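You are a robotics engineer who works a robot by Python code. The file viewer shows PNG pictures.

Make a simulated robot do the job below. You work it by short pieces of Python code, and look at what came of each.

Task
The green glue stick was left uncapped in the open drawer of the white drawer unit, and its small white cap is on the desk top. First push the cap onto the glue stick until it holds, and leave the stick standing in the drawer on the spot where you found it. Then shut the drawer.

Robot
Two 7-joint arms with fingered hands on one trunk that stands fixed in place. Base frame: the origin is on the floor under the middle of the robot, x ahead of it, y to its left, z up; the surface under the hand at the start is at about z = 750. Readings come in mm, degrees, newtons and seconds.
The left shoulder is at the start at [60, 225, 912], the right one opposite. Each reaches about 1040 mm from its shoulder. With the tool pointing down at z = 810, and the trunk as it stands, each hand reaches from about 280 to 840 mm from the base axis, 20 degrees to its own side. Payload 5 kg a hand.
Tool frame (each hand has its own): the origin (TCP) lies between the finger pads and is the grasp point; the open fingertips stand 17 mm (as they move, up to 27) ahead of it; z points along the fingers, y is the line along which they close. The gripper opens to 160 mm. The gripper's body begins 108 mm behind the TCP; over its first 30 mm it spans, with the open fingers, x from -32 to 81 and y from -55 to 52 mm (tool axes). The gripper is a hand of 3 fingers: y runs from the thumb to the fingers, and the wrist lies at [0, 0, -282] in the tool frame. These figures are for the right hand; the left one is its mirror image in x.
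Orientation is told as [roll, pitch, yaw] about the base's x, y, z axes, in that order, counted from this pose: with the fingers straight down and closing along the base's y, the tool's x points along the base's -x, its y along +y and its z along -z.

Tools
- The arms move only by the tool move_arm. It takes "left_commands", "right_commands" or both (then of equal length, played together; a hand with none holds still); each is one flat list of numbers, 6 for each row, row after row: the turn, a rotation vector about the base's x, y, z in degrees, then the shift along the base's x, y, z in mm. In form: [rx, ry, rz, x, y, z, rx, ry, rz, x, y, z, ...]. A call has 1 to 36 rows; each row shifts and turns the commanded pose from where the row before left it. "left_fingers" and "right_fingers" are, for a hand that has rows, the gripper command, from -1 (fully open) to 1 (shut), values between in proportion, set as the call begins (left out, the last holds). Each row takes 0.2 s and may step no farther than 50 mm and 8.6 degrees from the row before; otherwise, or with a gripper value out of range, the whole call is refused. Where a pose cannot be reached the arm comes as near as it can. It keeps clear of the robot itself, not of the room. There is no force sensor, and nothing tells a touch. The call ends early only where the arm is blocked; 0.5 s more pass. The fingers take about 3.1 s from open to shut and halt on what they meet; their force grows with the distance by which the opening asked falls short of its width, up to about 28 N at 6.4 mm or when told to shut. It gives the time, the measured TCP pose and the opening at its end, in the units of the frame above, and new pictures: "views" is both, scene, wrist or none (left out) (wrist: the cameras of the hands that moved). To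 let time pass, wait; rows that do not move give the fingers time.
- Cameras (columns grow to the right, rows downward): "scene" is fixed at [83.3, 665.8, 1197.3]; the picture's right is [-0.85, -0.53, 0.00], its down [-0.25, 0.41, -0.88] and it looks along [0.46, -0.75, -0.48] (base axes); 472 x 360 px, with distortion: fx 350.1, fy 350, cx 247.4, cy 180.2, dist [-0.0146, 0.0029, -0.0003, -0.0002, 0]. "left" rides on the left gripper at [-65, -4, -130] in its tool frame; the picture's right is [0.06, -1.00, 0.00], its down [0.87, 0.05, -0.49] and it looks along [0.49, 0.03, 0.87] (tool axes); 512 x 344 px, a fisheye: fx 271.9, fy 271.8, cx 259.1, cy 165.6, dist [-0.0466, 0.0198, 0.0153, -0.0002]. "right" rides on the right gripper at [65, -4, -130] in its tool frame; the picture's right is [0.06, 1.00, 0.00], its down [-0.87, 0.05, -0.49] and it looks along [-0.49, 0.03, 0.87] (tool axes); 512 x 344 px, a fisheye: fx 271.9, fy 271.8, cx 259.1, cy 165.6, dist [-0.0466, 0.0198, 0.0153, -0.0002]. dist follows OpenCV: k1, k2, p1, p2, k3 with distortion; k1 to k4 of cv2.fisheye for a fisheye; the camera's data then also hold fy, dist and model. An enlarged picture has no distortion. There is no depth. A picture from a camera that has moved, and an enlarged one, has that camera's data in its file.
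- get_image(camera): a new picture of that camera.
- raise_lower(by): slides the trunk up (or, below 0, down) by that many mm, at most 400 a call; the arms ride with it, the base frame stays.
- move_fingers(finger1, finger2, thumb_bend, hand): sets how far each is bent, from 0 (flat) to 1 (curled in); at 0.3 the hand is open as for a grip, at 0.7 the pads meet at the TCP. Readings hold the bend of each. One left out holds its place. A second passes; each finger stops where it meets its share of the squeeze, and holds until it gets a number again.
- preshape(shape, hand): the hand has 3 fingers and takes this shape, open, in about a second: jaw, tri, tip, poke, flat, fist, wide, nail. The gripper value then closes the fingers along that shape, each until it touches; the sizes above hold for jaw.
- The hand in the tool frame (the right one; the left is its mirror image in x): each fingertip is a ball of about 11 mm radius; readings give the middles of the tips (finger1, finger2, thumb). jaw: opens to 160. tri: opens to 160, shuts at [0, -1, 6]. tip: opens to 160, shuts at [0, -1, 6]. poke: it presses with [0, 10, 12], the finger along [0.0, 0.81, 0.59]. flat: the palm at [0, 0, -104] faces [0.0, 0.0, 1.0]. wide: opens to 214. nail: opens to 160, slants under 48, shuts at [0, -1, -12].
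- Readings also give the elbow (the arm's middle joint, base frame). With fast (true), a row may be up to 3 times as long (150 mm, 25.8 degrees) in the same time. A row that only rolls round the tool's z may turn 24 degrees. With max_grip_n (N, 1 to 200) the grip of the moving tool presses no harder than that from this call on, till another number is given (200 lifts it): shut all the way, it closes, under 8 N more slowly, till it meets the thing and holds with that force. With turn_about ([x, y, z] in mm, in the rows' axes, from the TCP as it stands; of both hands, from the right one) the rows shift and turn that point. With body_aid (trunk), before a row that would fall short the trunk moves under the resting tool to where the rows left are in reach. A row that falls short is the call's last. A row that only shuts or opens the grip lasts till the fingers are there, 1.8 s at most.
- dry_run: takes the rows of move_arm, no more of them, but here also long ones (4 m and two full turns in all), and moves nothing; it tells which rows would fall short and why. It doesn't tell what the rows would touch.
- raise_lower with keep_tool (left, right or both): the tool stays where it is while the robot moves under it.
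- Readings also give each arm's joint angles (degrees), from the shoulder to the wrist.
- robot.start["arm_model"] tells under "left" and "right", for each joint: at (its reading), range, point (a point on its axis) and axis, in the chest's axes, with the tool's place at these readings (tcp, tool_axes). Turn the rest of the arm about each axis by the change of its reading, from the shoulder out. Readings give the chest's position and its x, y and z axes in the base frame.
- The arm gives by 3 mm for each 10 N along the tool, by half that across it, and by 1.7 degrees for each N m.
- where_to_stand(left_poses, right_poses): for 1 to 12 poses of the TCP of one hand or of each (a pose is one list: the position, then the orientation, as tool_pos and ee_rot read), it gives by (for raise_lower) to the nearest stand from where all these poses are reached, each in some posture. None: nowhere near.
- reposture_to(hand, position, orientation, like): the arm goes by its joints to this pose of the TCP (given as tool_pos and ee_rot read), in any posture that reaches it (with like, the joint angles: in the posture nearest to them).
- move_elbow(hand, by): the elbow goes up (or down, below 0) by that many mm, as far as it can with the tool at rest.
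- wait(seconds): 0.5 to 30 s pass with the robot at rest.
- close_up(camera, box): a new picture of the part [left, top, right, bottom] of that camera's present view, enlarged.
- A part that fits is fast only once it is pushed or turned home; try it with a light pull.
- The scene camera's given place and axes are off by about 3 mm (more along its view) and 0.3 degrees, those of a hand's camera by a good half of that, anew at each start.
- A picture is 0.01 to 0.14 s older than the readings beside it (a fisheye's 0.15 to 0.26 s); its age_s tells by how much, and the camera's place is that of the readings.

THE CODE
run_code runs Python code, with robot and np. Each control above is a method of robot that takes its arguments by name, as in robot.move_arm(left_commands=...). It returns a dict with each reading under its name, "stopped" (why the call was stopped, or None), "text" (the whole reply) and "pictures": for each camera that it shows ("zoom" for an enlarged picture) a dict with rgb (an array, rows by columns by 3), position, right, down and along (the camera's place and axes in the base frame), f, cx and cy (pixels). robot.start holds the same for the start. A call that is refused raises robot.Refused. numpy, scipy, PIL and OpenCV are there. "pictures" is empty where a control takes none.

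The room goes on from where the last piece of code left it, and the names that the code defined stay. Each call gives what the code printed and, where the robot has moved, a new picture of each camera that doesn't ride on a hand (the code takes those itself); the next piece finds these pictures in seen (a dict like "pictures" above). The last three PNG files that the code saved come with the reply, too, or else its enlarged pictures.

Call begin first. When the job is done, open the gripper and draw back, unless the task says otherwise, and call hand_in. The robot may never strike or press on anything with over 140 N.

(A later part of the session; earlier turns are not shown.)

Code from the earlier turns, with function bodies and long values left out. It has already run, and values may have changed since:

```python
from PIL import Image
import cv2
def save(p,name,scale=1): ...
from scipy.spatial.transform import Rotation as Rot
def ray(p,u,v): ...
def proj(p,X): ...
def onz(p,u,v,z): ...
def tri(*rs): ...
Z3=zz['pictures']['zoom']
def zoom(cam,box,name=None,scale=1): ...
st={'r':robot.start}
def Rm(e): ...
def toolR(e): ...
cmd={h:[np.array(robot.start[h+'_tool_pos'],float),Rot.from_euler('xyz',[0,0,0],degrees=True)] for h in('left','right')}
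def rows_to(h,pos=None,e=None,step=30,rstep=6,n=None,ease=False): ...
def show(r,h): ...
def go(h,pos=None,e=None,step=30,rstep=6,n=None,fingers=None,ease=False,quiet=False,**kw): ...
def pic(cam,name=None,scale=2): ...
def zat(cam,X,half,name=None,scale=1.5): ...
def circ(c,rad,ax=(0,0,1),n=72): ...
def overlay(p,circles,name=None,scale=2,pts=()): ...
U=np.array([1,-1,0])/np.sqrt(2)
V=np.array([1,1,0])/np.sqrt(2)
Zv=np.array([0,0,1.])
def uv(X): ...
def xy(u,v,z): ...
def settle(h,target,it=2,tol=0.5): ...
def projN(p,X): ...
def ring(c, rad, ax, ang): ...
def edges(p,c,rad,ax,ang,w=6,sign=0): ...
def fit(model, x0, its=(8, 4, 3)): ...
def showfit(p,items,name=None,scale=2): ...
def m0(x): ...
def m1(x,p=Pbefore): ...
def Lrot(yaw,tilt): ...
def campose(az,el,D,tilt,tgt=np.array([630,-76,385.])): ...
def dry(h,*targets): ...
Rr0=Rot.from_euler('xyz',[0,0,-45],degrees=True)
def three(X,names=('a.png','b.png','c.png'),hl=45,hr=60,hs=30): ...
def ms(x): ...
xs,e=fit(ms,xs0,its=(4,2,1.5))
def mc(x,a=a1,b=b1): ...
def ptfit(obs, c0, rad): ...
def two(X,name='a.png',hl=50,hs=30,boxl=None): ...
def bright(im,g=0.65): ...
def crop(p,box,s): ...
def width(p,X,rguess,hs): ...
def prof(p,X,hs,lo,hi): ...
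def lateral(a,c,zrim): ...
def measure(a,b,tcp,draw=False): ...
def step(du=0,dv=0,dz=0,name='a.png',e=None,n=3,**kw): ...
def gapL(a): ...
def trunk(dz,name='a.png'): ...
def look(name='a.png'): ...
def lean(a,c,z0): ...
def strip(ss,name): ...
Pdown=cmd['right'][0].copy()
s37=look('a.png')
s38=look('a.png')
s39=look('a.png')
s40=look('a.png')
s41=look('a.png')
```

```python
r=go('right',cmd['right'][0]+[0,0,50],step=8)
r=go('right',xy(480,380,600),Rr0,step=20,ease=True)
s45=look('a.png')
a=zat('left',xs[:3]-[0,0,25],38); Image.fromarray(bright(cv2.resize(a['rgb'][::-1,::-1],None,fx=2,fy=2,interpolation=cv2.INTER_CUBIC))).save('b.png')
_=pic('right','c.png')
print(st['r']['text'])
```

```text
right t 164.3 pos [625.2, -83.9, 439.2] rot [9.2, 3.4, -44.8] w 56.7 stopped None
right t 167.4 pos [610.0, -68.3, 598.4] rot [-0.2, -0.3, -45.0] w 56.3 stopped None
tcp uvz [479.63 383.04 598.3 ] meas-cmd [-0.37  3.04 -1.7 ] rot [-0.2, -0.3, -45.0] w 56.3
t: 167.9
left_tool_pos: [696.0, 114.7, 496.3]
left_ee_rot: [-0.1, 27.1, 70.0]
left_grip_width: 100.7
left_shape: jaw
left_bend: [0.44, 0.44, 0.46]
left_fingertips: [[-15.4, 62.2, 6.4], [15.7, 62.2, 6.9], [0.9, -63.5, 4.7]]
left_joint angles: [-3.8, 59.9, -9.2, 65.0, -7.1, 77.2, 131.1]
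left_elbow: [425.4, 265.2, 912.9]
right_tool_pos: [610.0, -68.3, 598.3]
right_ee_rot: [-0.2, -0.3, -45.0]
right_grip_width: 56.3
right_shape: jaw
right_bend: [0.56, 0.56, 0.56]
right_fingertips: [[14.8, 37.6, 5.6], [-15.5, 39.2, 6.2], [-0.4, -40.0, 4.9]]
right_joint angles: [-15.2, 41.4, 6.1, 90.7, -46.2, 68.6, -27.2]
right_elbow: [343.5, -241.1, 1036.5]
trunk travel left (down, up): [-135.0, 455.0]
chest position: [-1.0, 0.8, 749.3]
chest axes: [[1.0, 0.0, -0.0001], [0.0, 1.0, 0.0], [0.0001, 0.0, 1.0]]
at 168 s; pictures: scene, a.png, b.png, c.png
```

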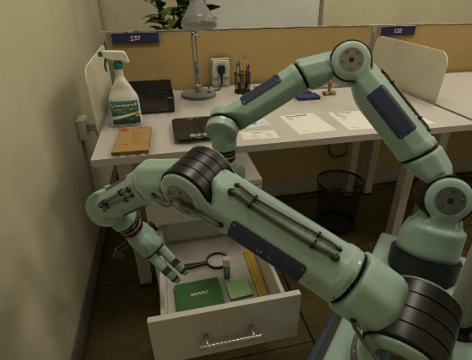

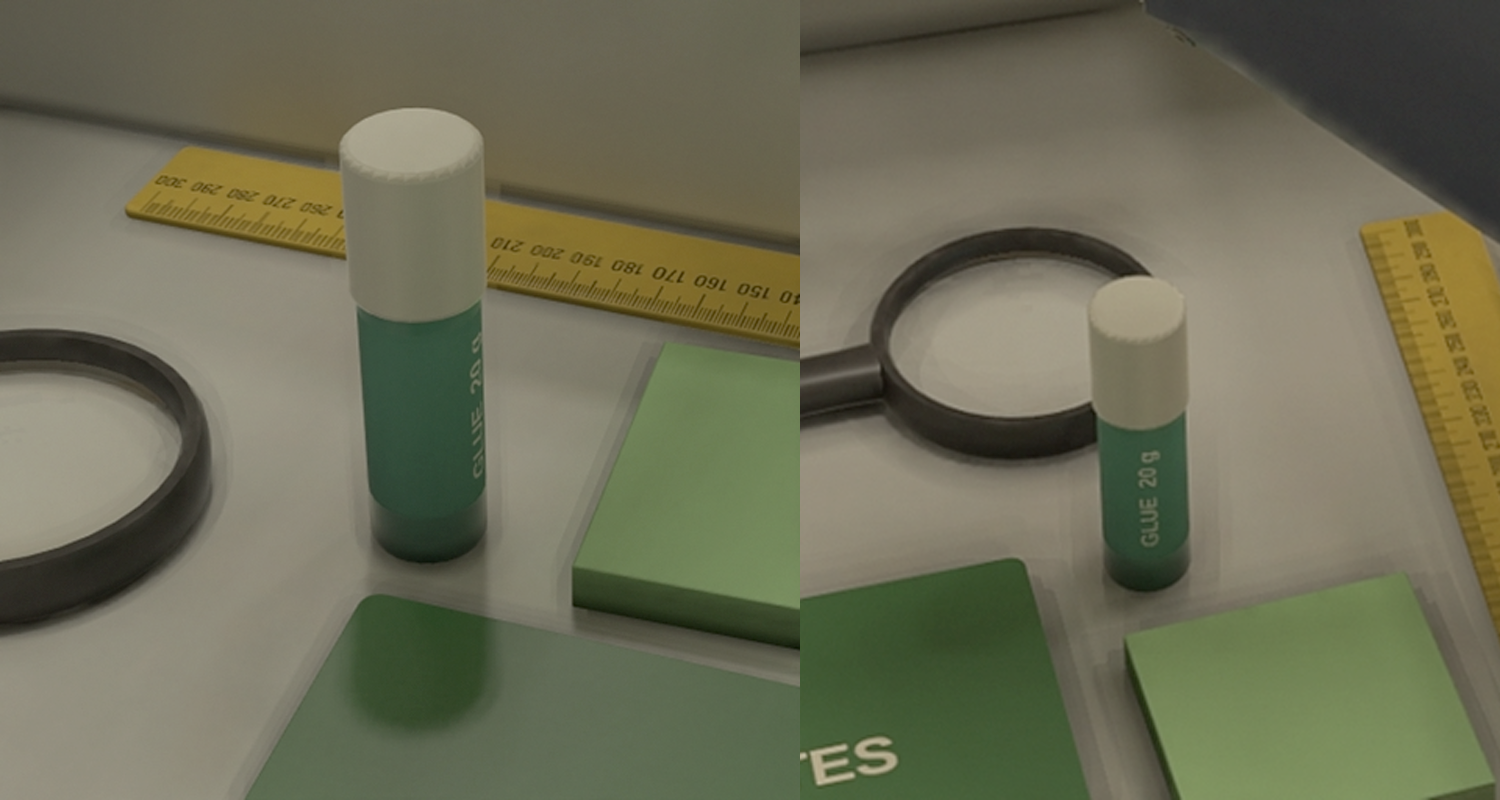

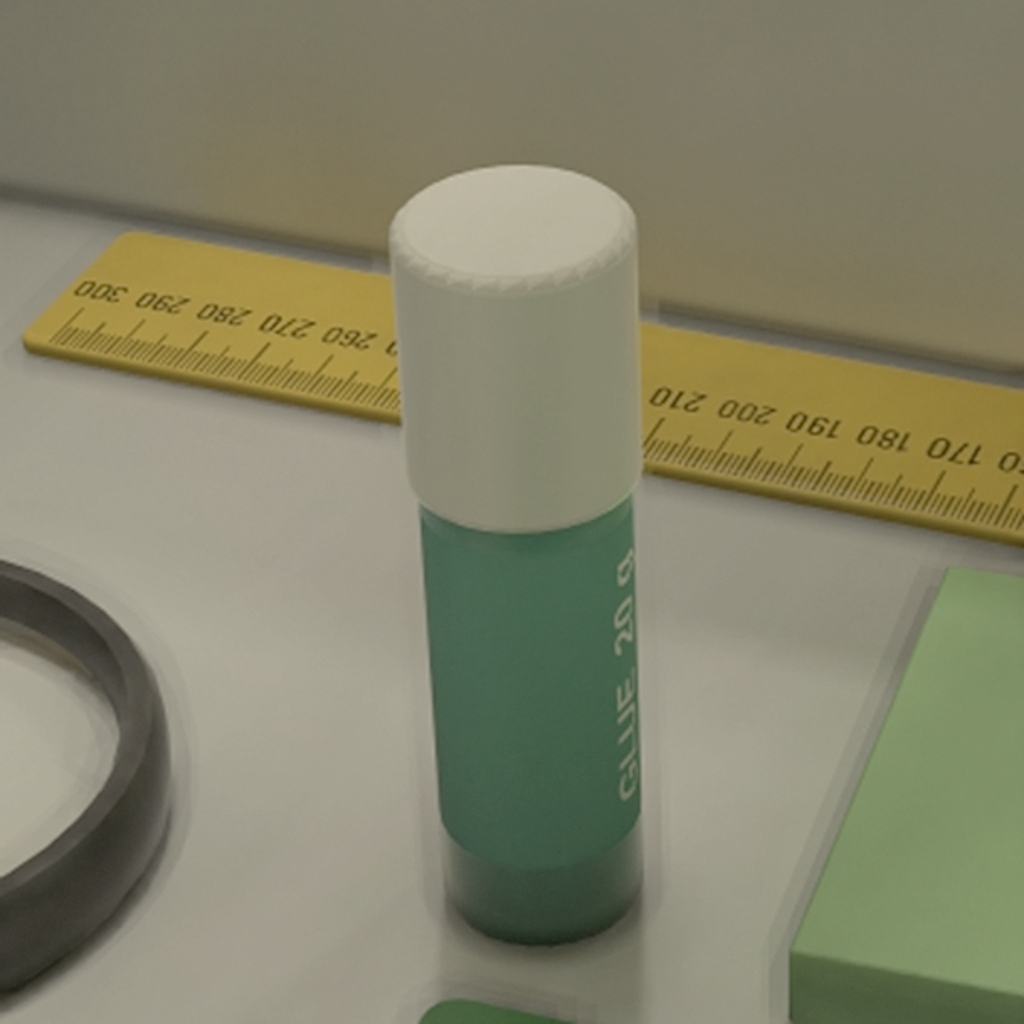

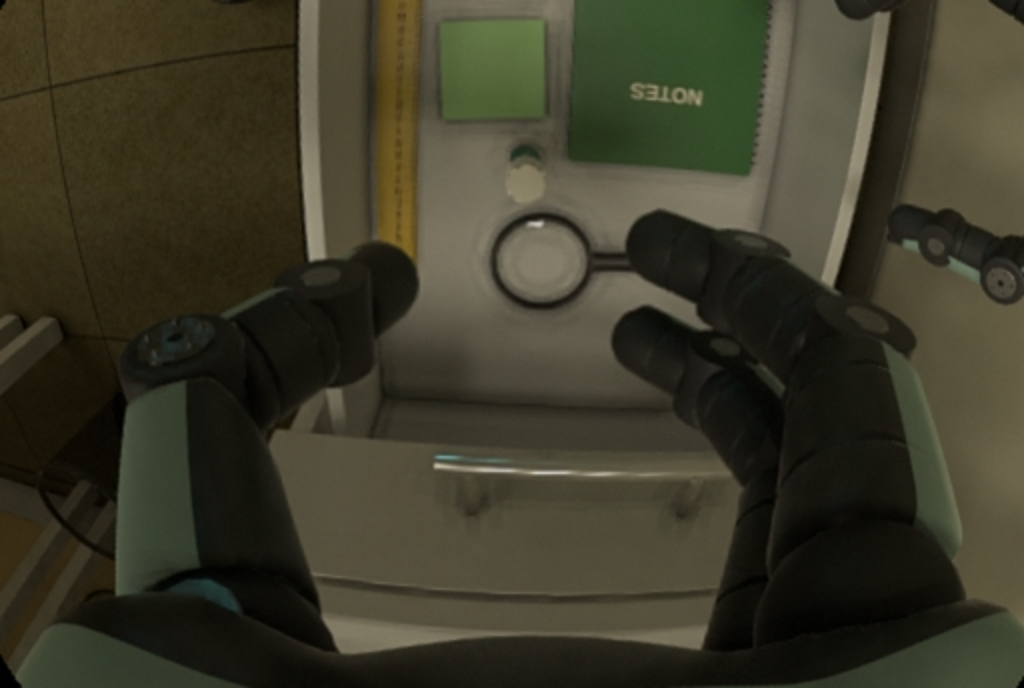

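```python
r=robot.raise_lower(by=110); st['r']=r
for h in cmd: cmd[h][0]=cmd[h][0]+[0,0,110]
show(r,'left');show(r,'right')
dry('right',(xy(450,150,800),[15,0,-45]))
for pit in (-65,-58):
    dry('left',(xy(330,520,680),[0,0,0]),(xy(230,432,600),[0,pit,-45]),(xy(185,432,560),None),(xy(185,432,425),None),(xy(400,432,425),None),(xy(650,432,425),None))
```

```text
left t 169.8 pos [696.5, 114.6, 605.1] rot [-0.1, 27.1, 70.0] w 100.7 stopped None
right t 169.8 pos [609.8, -69.4, 707.5] rot [-0.2, -0.3, -45.1] w 56.3 stopped None
every row is in reach
right fingertips at the last pose, as now bent (base frame): [[443.0, -173.0, 802.0], [465.0, -193.0, 802.0], [400.0, -237.0, 783.0]]
left hand would fall short: row 2, 3, 4 (row 2: joint 4 at its end (1 is at the shoulder); short by 50.0 mm and 24.0 degrees; another posture of the arm reaches the last pose; with body_aid the robot looks for a place from which the rows are in reach)
left fingertips at the last pose, as now bent (base frame): [[817.0, -120.0, 436.0], [808.0, -111.0, 409.0], [722.0, -203.0, 424.0]]
left hand would fall short: row 2, 3, 4 (row 2: joint 4 at its end (1 is at the shoulder); short by 41.0 mm and 19.0 degrees; another posture of the arm reaches the last pose; with body_aid the robot looks for a place from which the rows are in reach)
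left fingertips at the last pose, as now bent (base frame): [[817.0, -121.0, 435.0], [806.0, -109.0, 409.0], [722.0, -203.0, 423.0]]
at 170 s; pictures: scene
```

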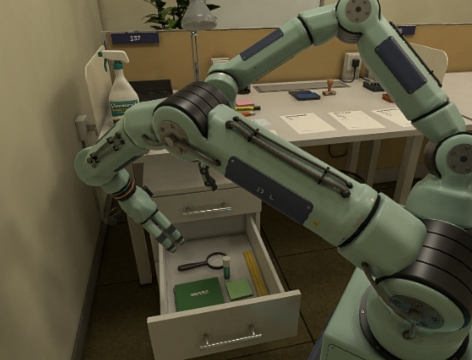

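```python
r=go('right',xy(450,150,800),[15,0,-45],step=25,ease=True)
for p0,v in ((-35,432),(-45,432),(-45,470)):
    dry('left',(xy(330,520,680),[0,0,0]),(xy(230,v,560),[0,-15,-45]),(xy(185,v,490),[0,p0,-45]),(xy(185,v,425),None),(xy(300,v,425),None),(xy(480,v,425),[0,-62,-45]),(xy(655,v,425),None))
```

```text
right t 173.1 pos [426.1, -210.4, 797.4] rot [14.9, 0.0, -44.9] w 56.3 stopped None
every row is in reach
left fingertips at the last pose, as now bent (base frame): [[820.0, -124.0, 436.0], [810.0, -114.0, 409.0], [725.0, -207.0, 424.0]]
every row is in reach
left fingertips at the last pose, as now bent (base frame): [[820.0, -124.0, 436.0], [810.0, -114.0, 409.0], [725.0, -207.0, 424.0]]
every row is in reach
left fingertips at the last pose, as now bent (base frame): [[847.0, -97.0, 436.0], [837.0, -87.0, 409.0], [752.0, -180.0, 424.0]]
at 173 s; pictures: scene
```

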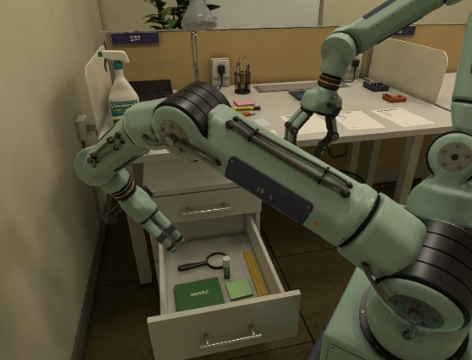

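```python
r=go('left',xy(330,520,680),[0,0,0],fingers=0.9,step=25)
r=go('left',xy(230,432,570),[0,-15,-45],step=25)
r=go('left',xy(185,432,500),[0,-45,-45],step=15,rstep=4)
print(r['text'])
PL=pic('left','a.png'); PR=pic('right','b.png')
```

```text
left t 176.1 pos [598.9, 133.2, 680.5] rot [-0.1, 0.1, -0.2] w 8.8 stopped None
left t 178.2 pos [468.0, 142.8, 570.2] rot [0.1, -15.0, -45.0] w 8.8 stopped None
left t 180.3 pos [435.2, 174.3, 501.7] rot [0.1, -44.8, -45.2] w 8.8 stopped None
t: 180.3
left_tool_pos: [435.2, 174.3, 501.7]
left_ee_rot: [0.1, -44.8, -45.2]
left_grip_width: 8.8
left_shape: jaw
left_bend: [0.68, 0.68, 0.68]
left_fingertips: [[-15.2, 13.9, 6.2], [14.7, 14.0, 5.9], [0.2, -16.5, 5.5]]
left_joint angles: [1.4, 55.2, -29.9, 146.4, -30.3, -73.9, 88.7]
left_elbow: [408.9, 320.6, 1041.8]
right_tool_pos: [426.2, -210.5, 797.6]
right_ee_rot: [14.9, 0.0, -44.9]
right_grip_width: 56.3
right_shape: jaw
right_bend: [0.56, 0.56, 0.56]
right_fingertips: [[14.8, 37.6, 5.6], [-15.5, 39.2, 6.2], [-0.4, -40.0, 4.9]]
right_joint angles: [1.6, -3.0, 8.3, 131.9, -28.0, 49.6, -42.9]
right_elbow: [76.5, -357.1, 1239.7]
left joints allow a turn about the tool's z of: [360.0, -240.0]
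trunk travel left (down, up): [-245.0, 345.0]
chest position: [-0.4, 0.7, 858.1]
chest axes: [[1.0, -0.0001, -0.0001], [0.0001, 1.0, 0.0003], [0.0001, -0.0003, 1.0]]
at 180 s; pictures: scene, a.png, b.png
```

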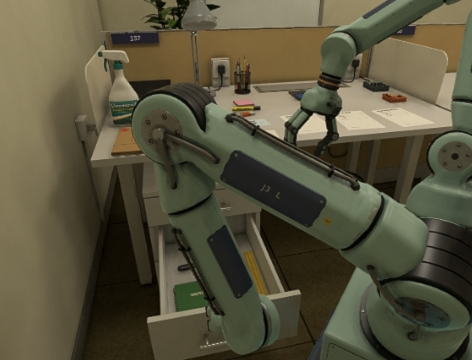

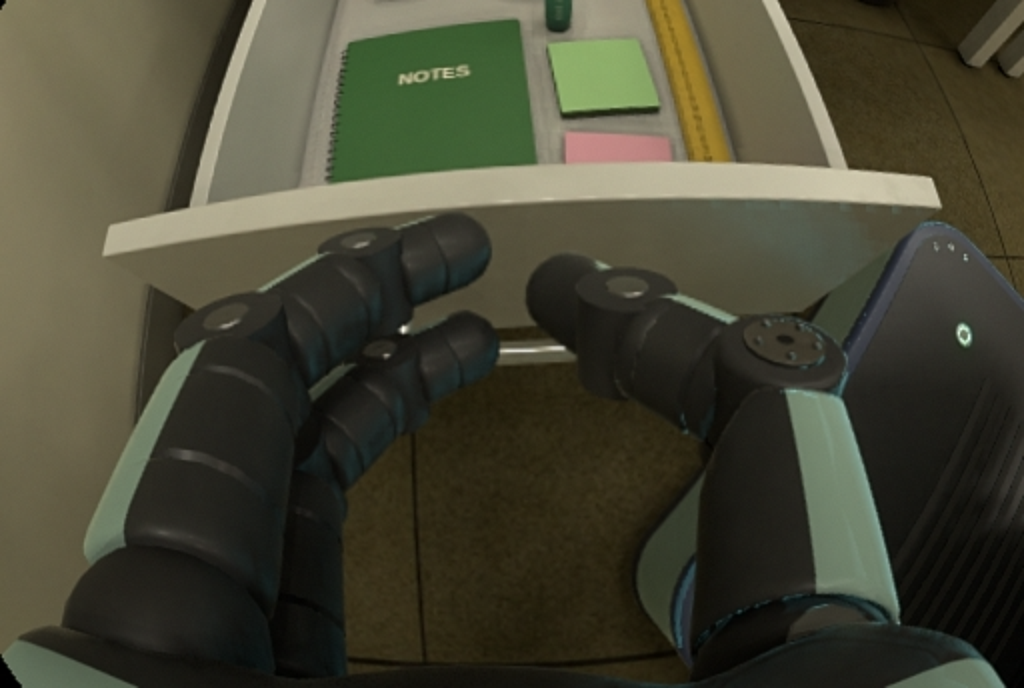

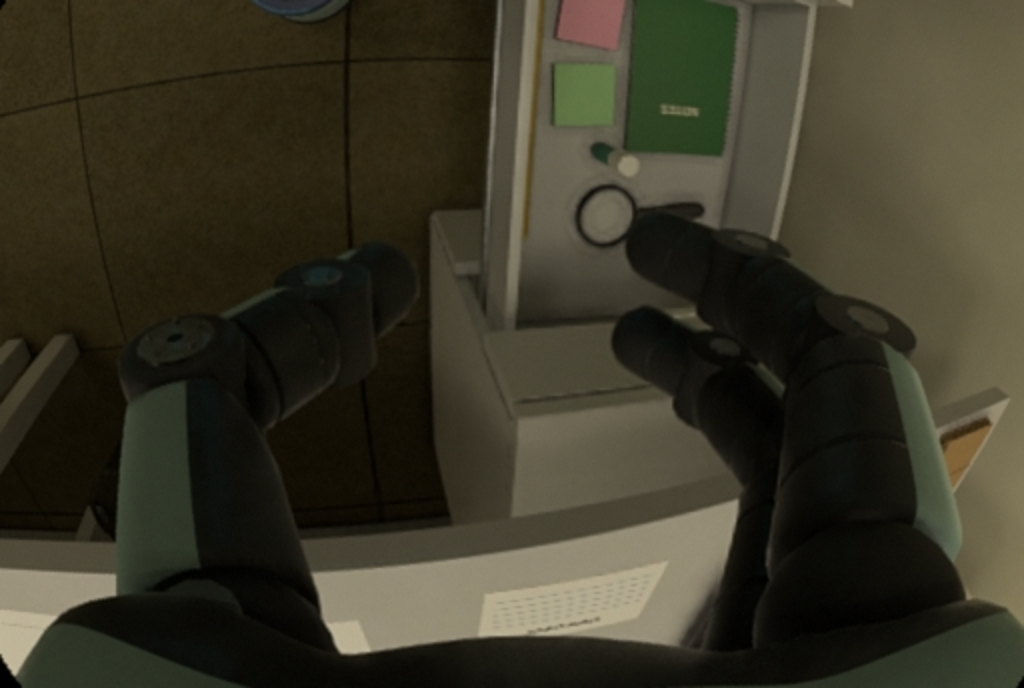

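```python
for a_,b_ in (((104,256),(24,405)),((941,207),(477,822))):
    X,e=tri(ray(PL,a_[0]/2,a_[1]/2),ray(Z3,b_[0]/2,b_[1]/2)); print(uv(X),e)
o,d=ray(PL,520/2,352/2); print('handle',uv(o+d*((199-o@U)/(d@U))))
r=go('right',n=2,fingers=-1)
r=go('left',xy(198,432,432),step=12,ease=True)
PL2=pic('left','a.png'); PR=pic('right','b.png')
print([uv(np.array(r['left_tool_pos'])+toolR(r['left_ee_rot'])@np.array(t)) for t in r['left_fingertips']])
```

```text
[239.99 638.36 455.97] [0.14, 0.14]
[239.97 223.67 454.32] [0.32, 0.32]
handle [199.   434.77 381.4 ]
right t 182.7 pos [426.1, -210.2, 797.5] rot [14.8, 0.0, -44.9] w 159.7 stopped None
left t 185.1 pos [442.4, 166.1, 432.8] rot [0.1, -45.0, -45.1] w 8.8 stopped None
[array([210.51, 444.16, 439.18]), array([189.16, 444.3 , 418.25]), array([199.11, 413.78, 428.75])]
at 185 s; pictures: scene, a.png, b.png
```

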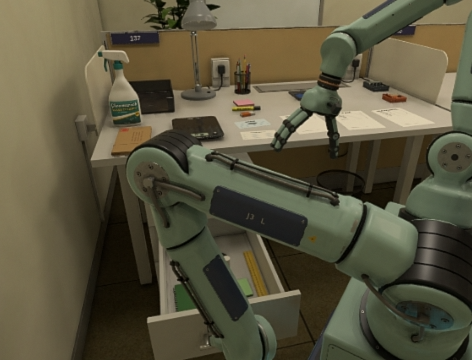

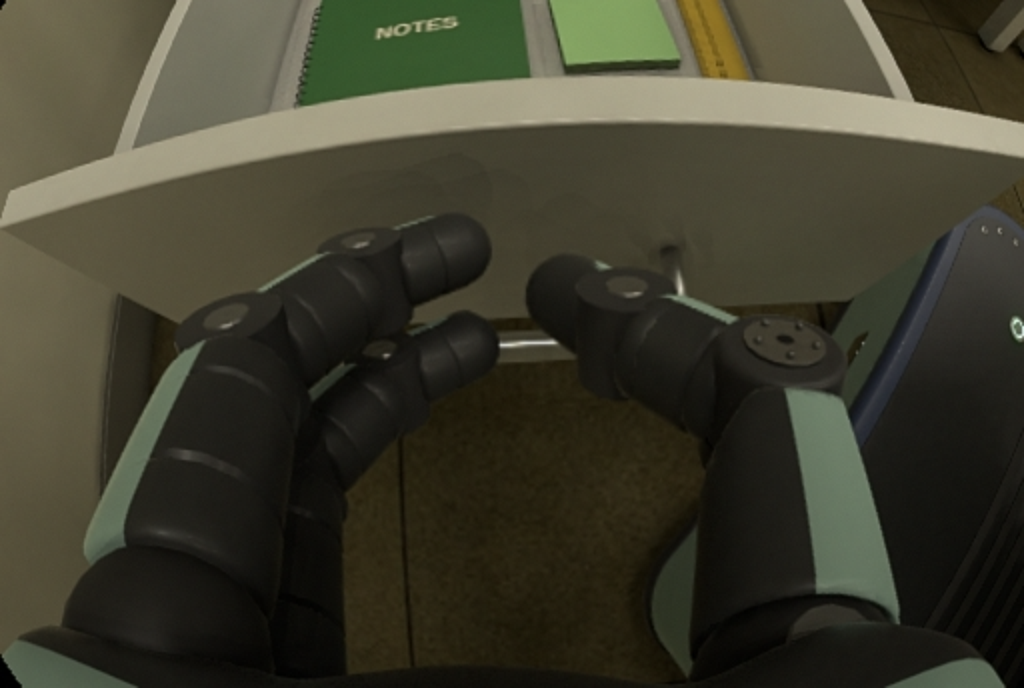

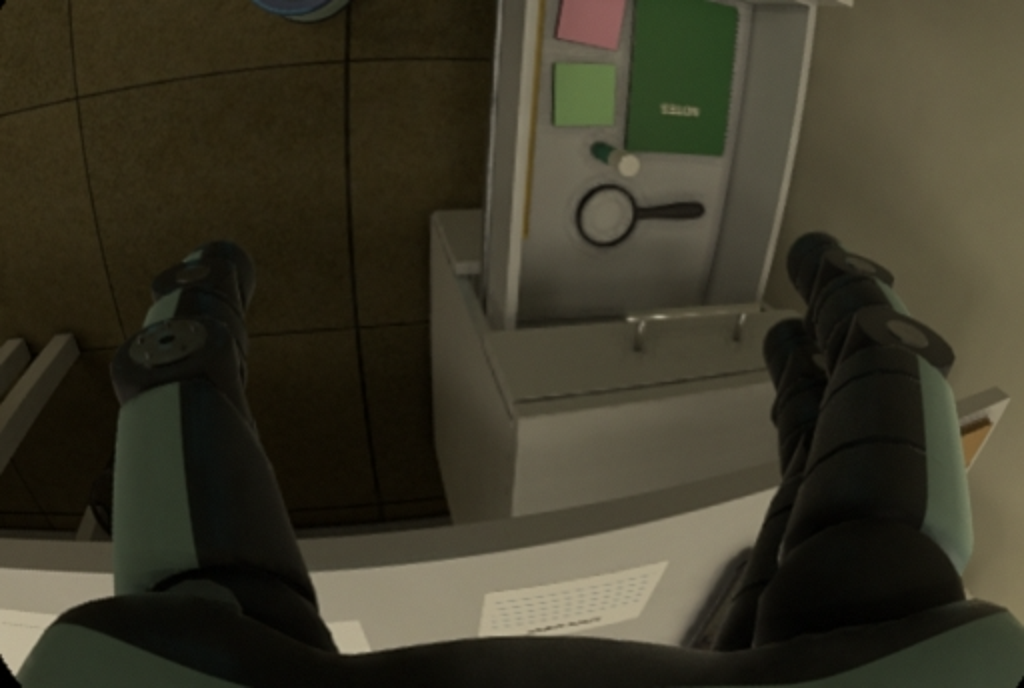

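```python
def push(du_list,dz=0,dpitch=0,h='left'):
    du=np.array(du_list,float); w=du/du.sum(); rows=[]
    rv=V*dpitch
    for k,d in zip(w,du): rows+=list(rv*k)+list(U*d+Zv*dz*k)
    r=robot.move_arm(left_commands=[float(x) for x in rows]); st['r']=r
    if r['stopped']:
        print('STOPPED',r['text']); cmd[h]=[np.array(r[h+'_tool_pos'],float),Rot.from_euler('xyz',r[h+'_ee_rot'],degrees=True)]
    else:
        cmd[h]=[cmd[h][0]+U*du.sum()+Zv*dz,Rot.from_rotvec(rv,degrees=True)*cmd[h][1]]
    p=np.array(r[h+'_tool_pos']); print('tcp',uv(p),'meas-cmd',uv(p-cmd[h][0]),r[h+'_ee_rot'],r['left_fingertips'])
    return r
r=go('left',xy(202,432,427),n=3)
r=push([2]*12+[3,4]+[5]*12+[4,3,2,1])
_=pic('left','a.png'); PR=pic('right','b.png'); _=zat('right',xs[:3]+U*85-[0,0,40],45,'c.png')
```

```text
left t 186.0 pos [445.4, 163.7, 427.6] rot [0.0, -44.8, -45.1] w 8.8 stopped None
tcp [298.4  431.62 426.6 ] meas-cmd [-4.6  -0.38 -0.4 ] [0.0, -44.8, -45.0] [[-14.7, 14.8, 6.1], [14.7, 14.0, 5.9], [0.2, -16.5, 5.5]]
at 192 s; pictures: scene, a.png, b.png, c.png
```

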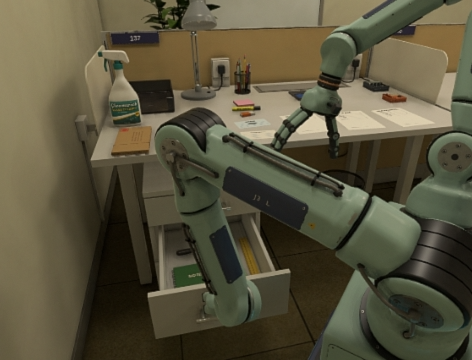

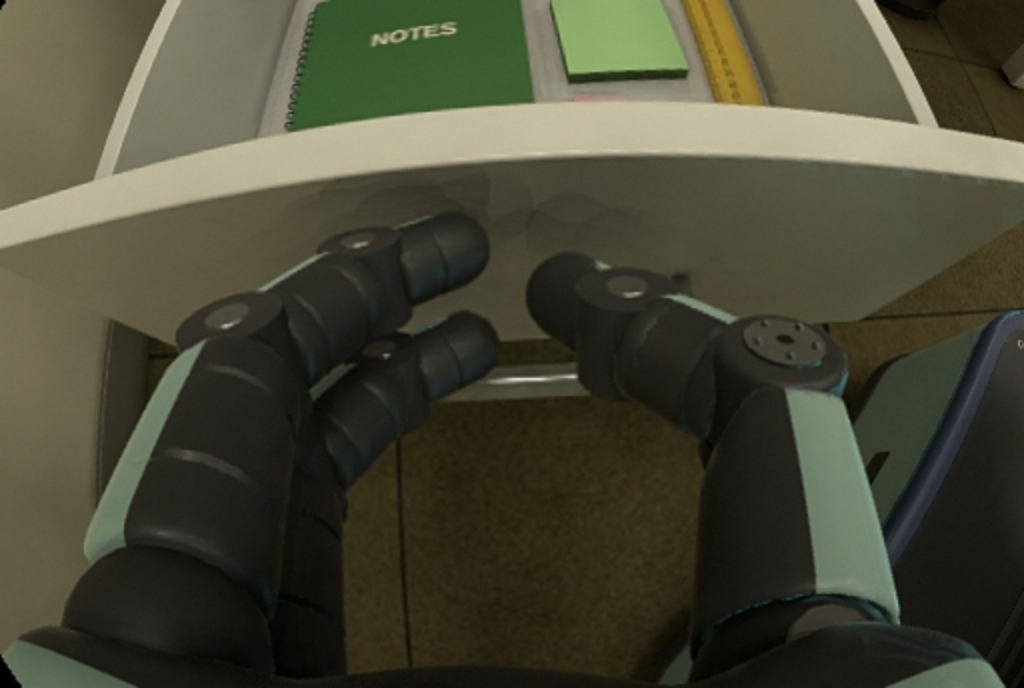

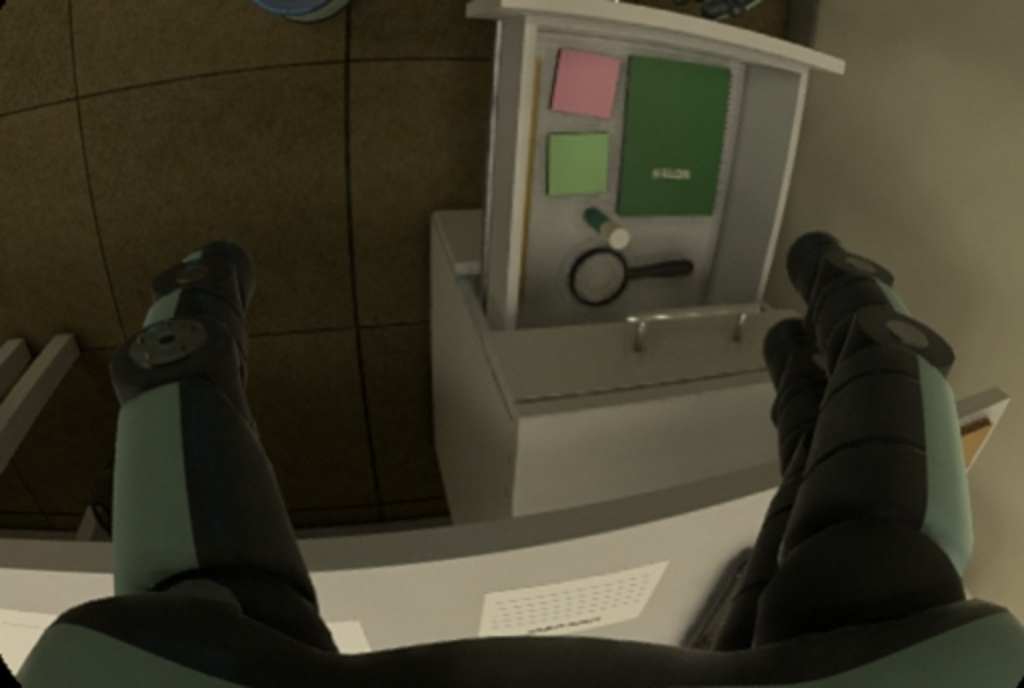

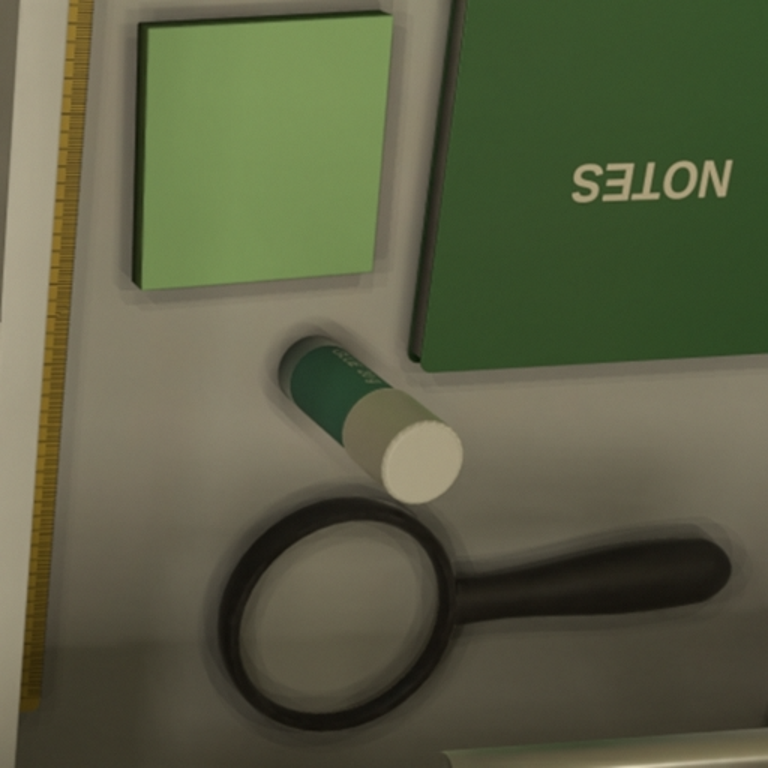

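```python
r=push([1,2,3,4]+[5]*26+[4,3,2,1],dz=-3,dpitch=-15)
_=pic('left','a.png'); PR=pic('right','b.png'); _=zat('left',xs[:3]+U*235-[0,0,30],50,'c.png')
print(r['left_elbow'],r['left_joint angles'])
```

```text
tcp [447.25 432.25 425.2 ] meas-cmd [-5.75  0.25  1.2 ] [-0.2, -59.8, -44.8] [[-15.6, 13.5, 6.3], [14.7, 14.0, 5.9], [0.2, -16.5, 5.5]]
[461.0, 228.6, 914.5] [-3.6, 76.4, -9.5, 111.9, -16.1, -69.2, 93.9]
at 200 s; pictures: scene, a.png, b.png, c.png
```

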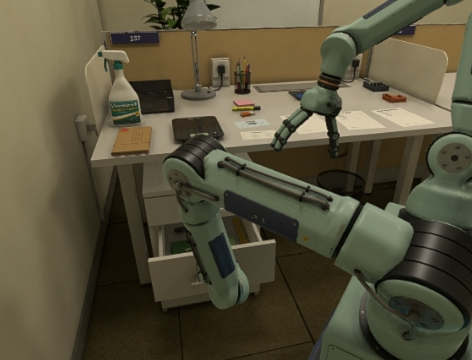

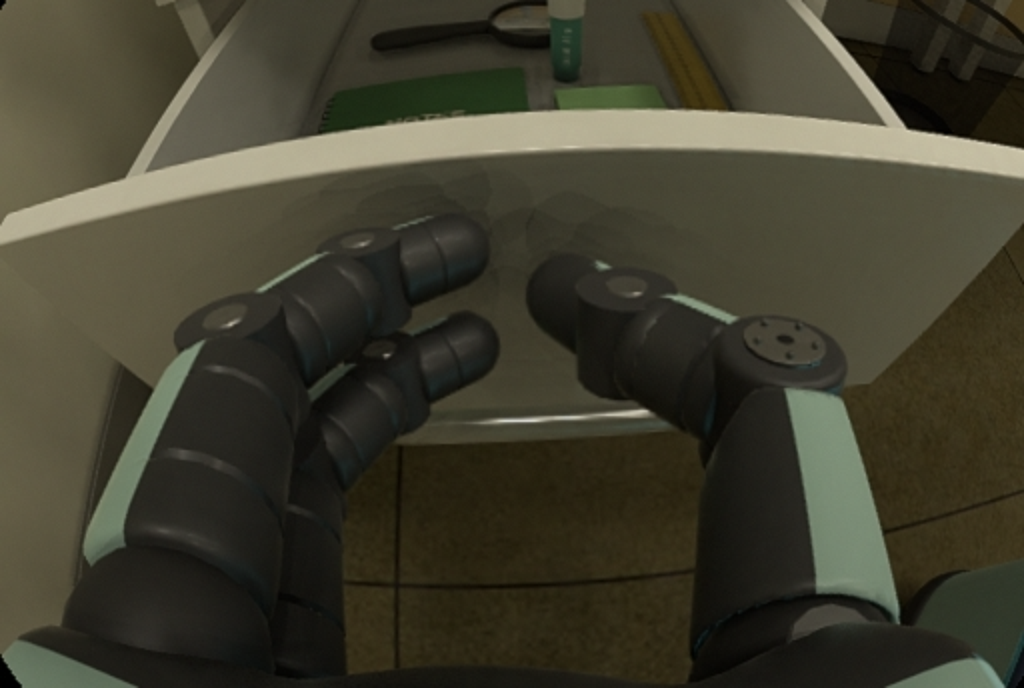

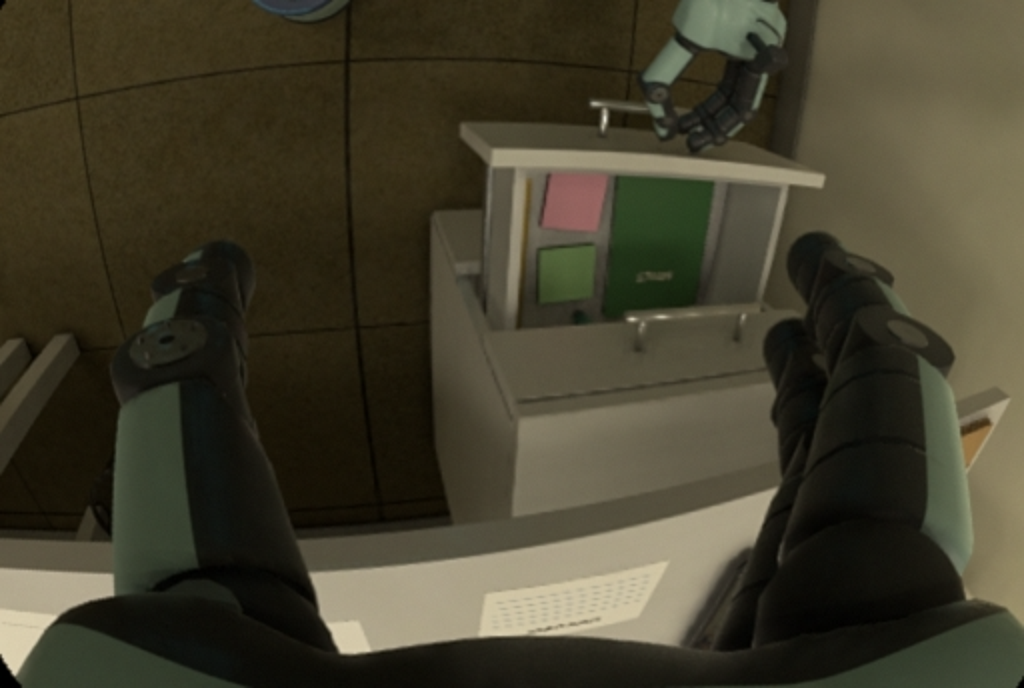

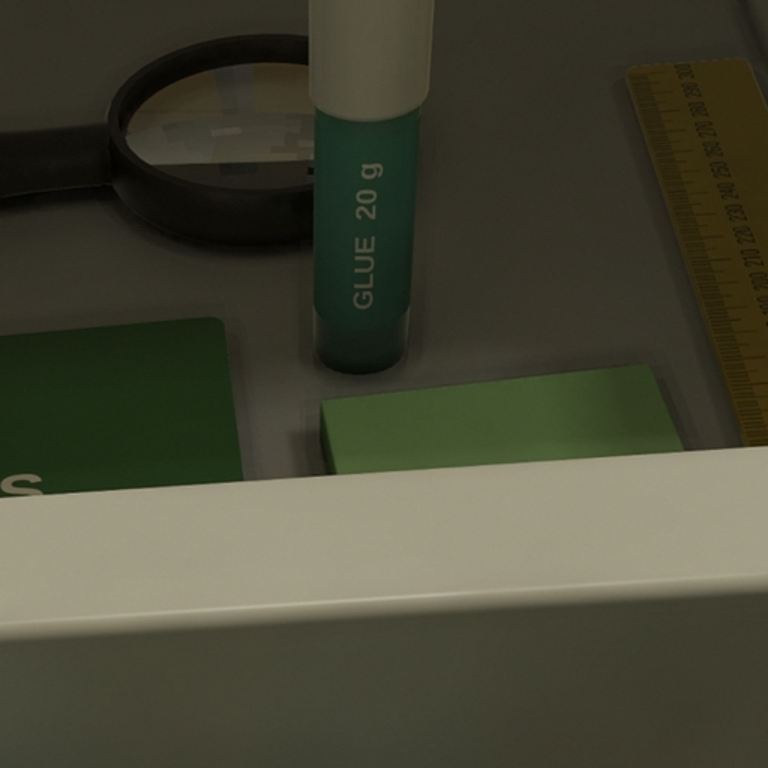

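```python
print('lower front',uv(onz(PR,492/2,151/2,455)),uv(onz(PR,823/2,176/2,455)),'upper front bottom',uv(onz(PR,485/2,334/2,458)))
r=push([1,2,3,4]+[5]*23+[4,3,2,1],dz=-2,dpitch=-6)
_=pic('left','a.png'); PR=pic('right','b.png'); _=zat('left',xs[:3]+U*370-[0,0,30],50,'c.png')
print(r['left_elbow'],r['left_joint angles'])
```

```text
lower front [473.71 221.64 455.  ] [472.05 632.38 455.  ] upper front bottom [659.16 222.69 458.  ]
tcp [582.94 430.49 421.8 ] meas-cmd [-5.06 -1.51 -0.2 ] [-0.6, -66.0, -44.4] [[-14.6, 15.4, 6.3], [14.7, 14.0, 5.9], [0.2, -16.5, 5.5]]
[458.3, 167.5, 872.5] [-8.5, 85.4, -5.9, 89.7, -17.4, -60.5, 98.5]
at 206 s; pictures: scene, a.png, b.png, c.png
```

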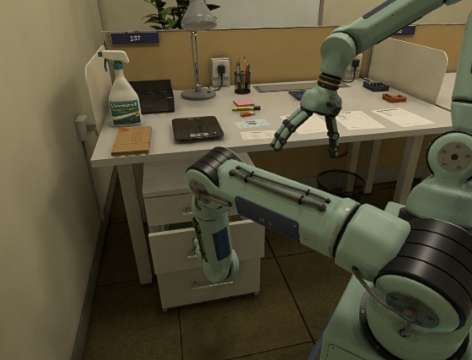

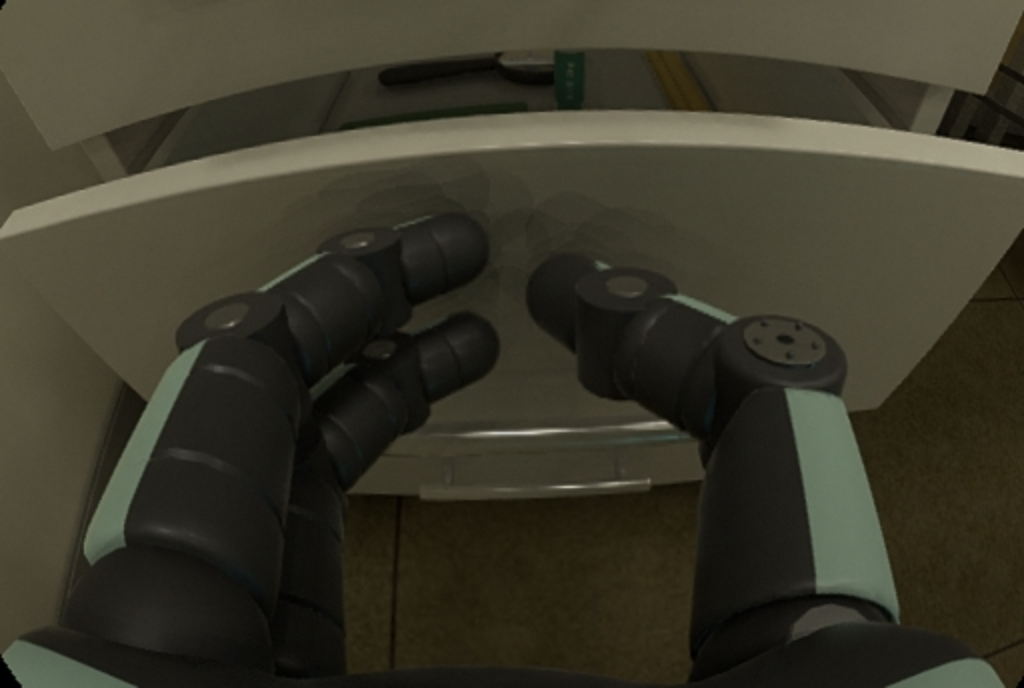

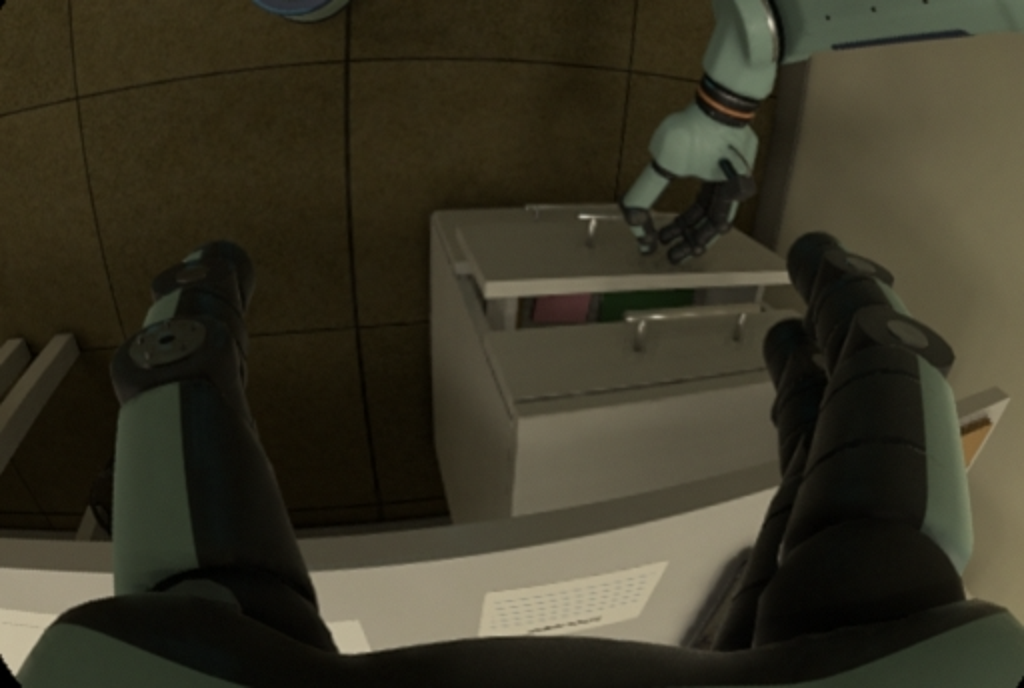

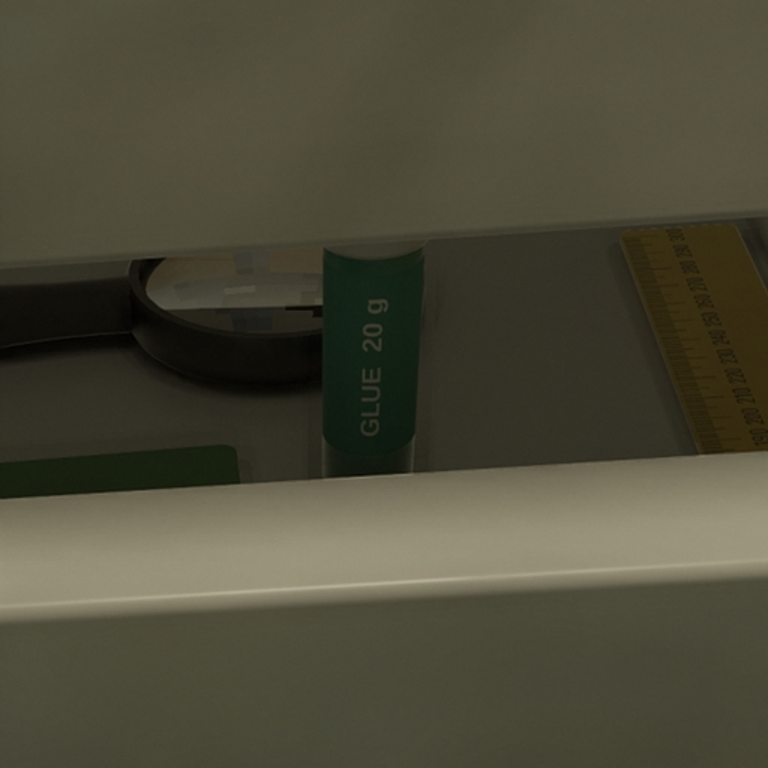

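```python
print('lower front',uv(onz(PR,485/2,282/2,455)))
r=push([1,2]+[2.5]*9+[1.5,1])
_=pic('left','a.png'); ZR=zat('right',xy(650,240,455),40,'b.png'); _=zat('left',xs[:3]+U*398-[0,0,40],50,'c.png')
```

```text
lower front [602.77 221.48 455.  ]
tcp [609.95 430.91 422.1 ] meas-cmd [-6.05 -1.09  0.1 ] [-0.7, -66.2, -44.2] [[-14.8, 14.1, 6.0], [14.7, 14.0, 5.9], [0.2, -16.5, 5.5]]
at 209 s; pictures: scene, a.png, b.png, c.png
```

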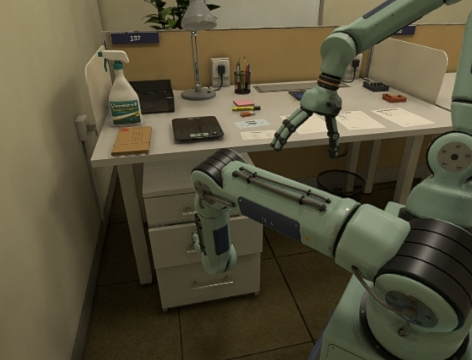

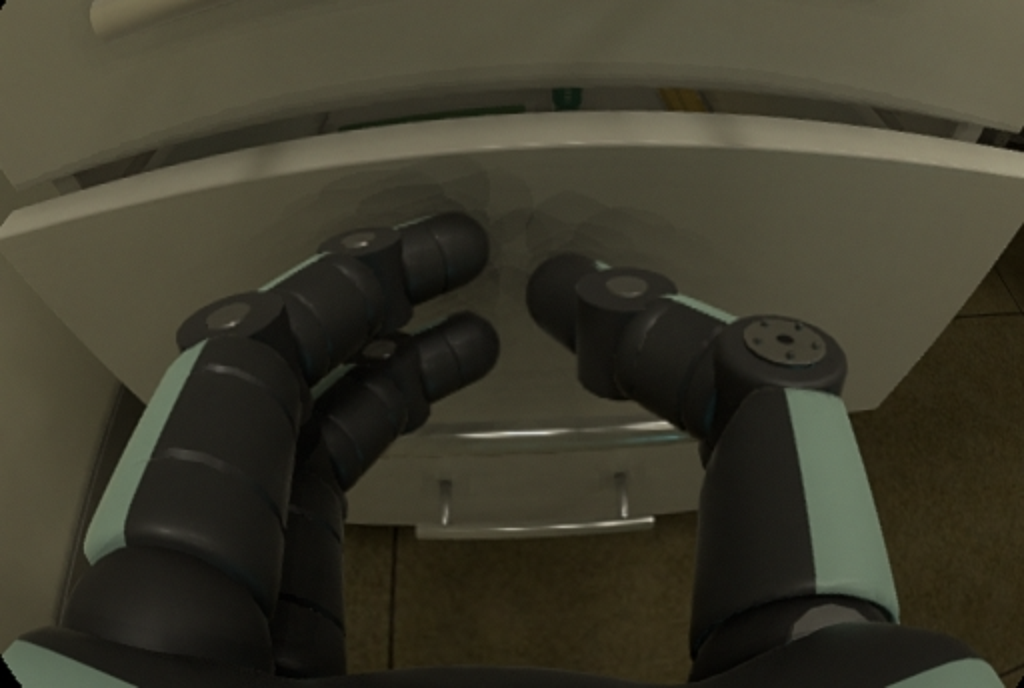

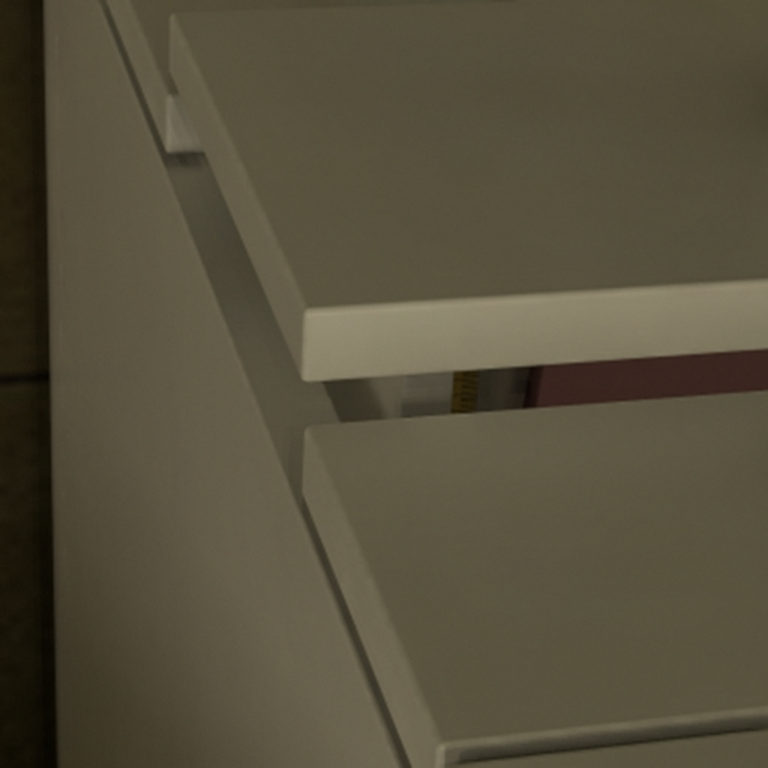

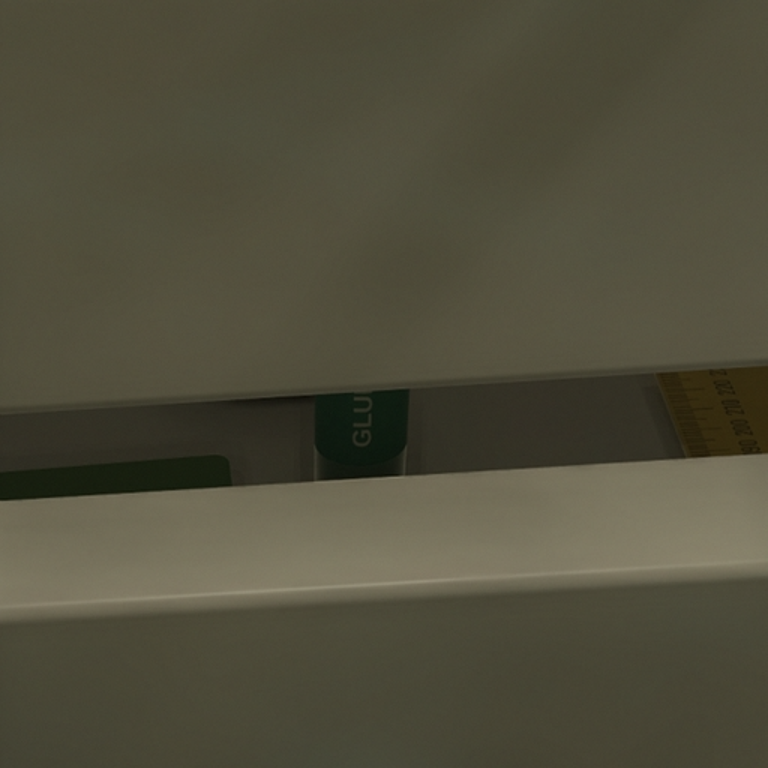

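```python
lo=uv(onz(ZR,305/1.5,309/1.5,455)); up=uv(onz(ZR,304/1.5,428/1.5,458)); rem=up[0]-lo[0]; print(lo,up,rem)
n=18; r=push([(rem-1)/n]*n)
_=pic('left','a.png'); ZR2=zat('right',xy(650,240,455),40,'b.png')
```

```text
[631.39 222.33 455.  ] [658.62 222.47 458.  ] 27.23203096025577
tcp [634.42 432.04 421.1 ] meas-cmd [-7.82  0.04 -0.9 ] [-0.6, -66.2, -44.4] [[-14.8, 14.1, 6.0], [14.7, 14.0, 5.9], [0.2, -16.5, 5.5]]
at 213 s; pictures: scene, a.png, b.png
```

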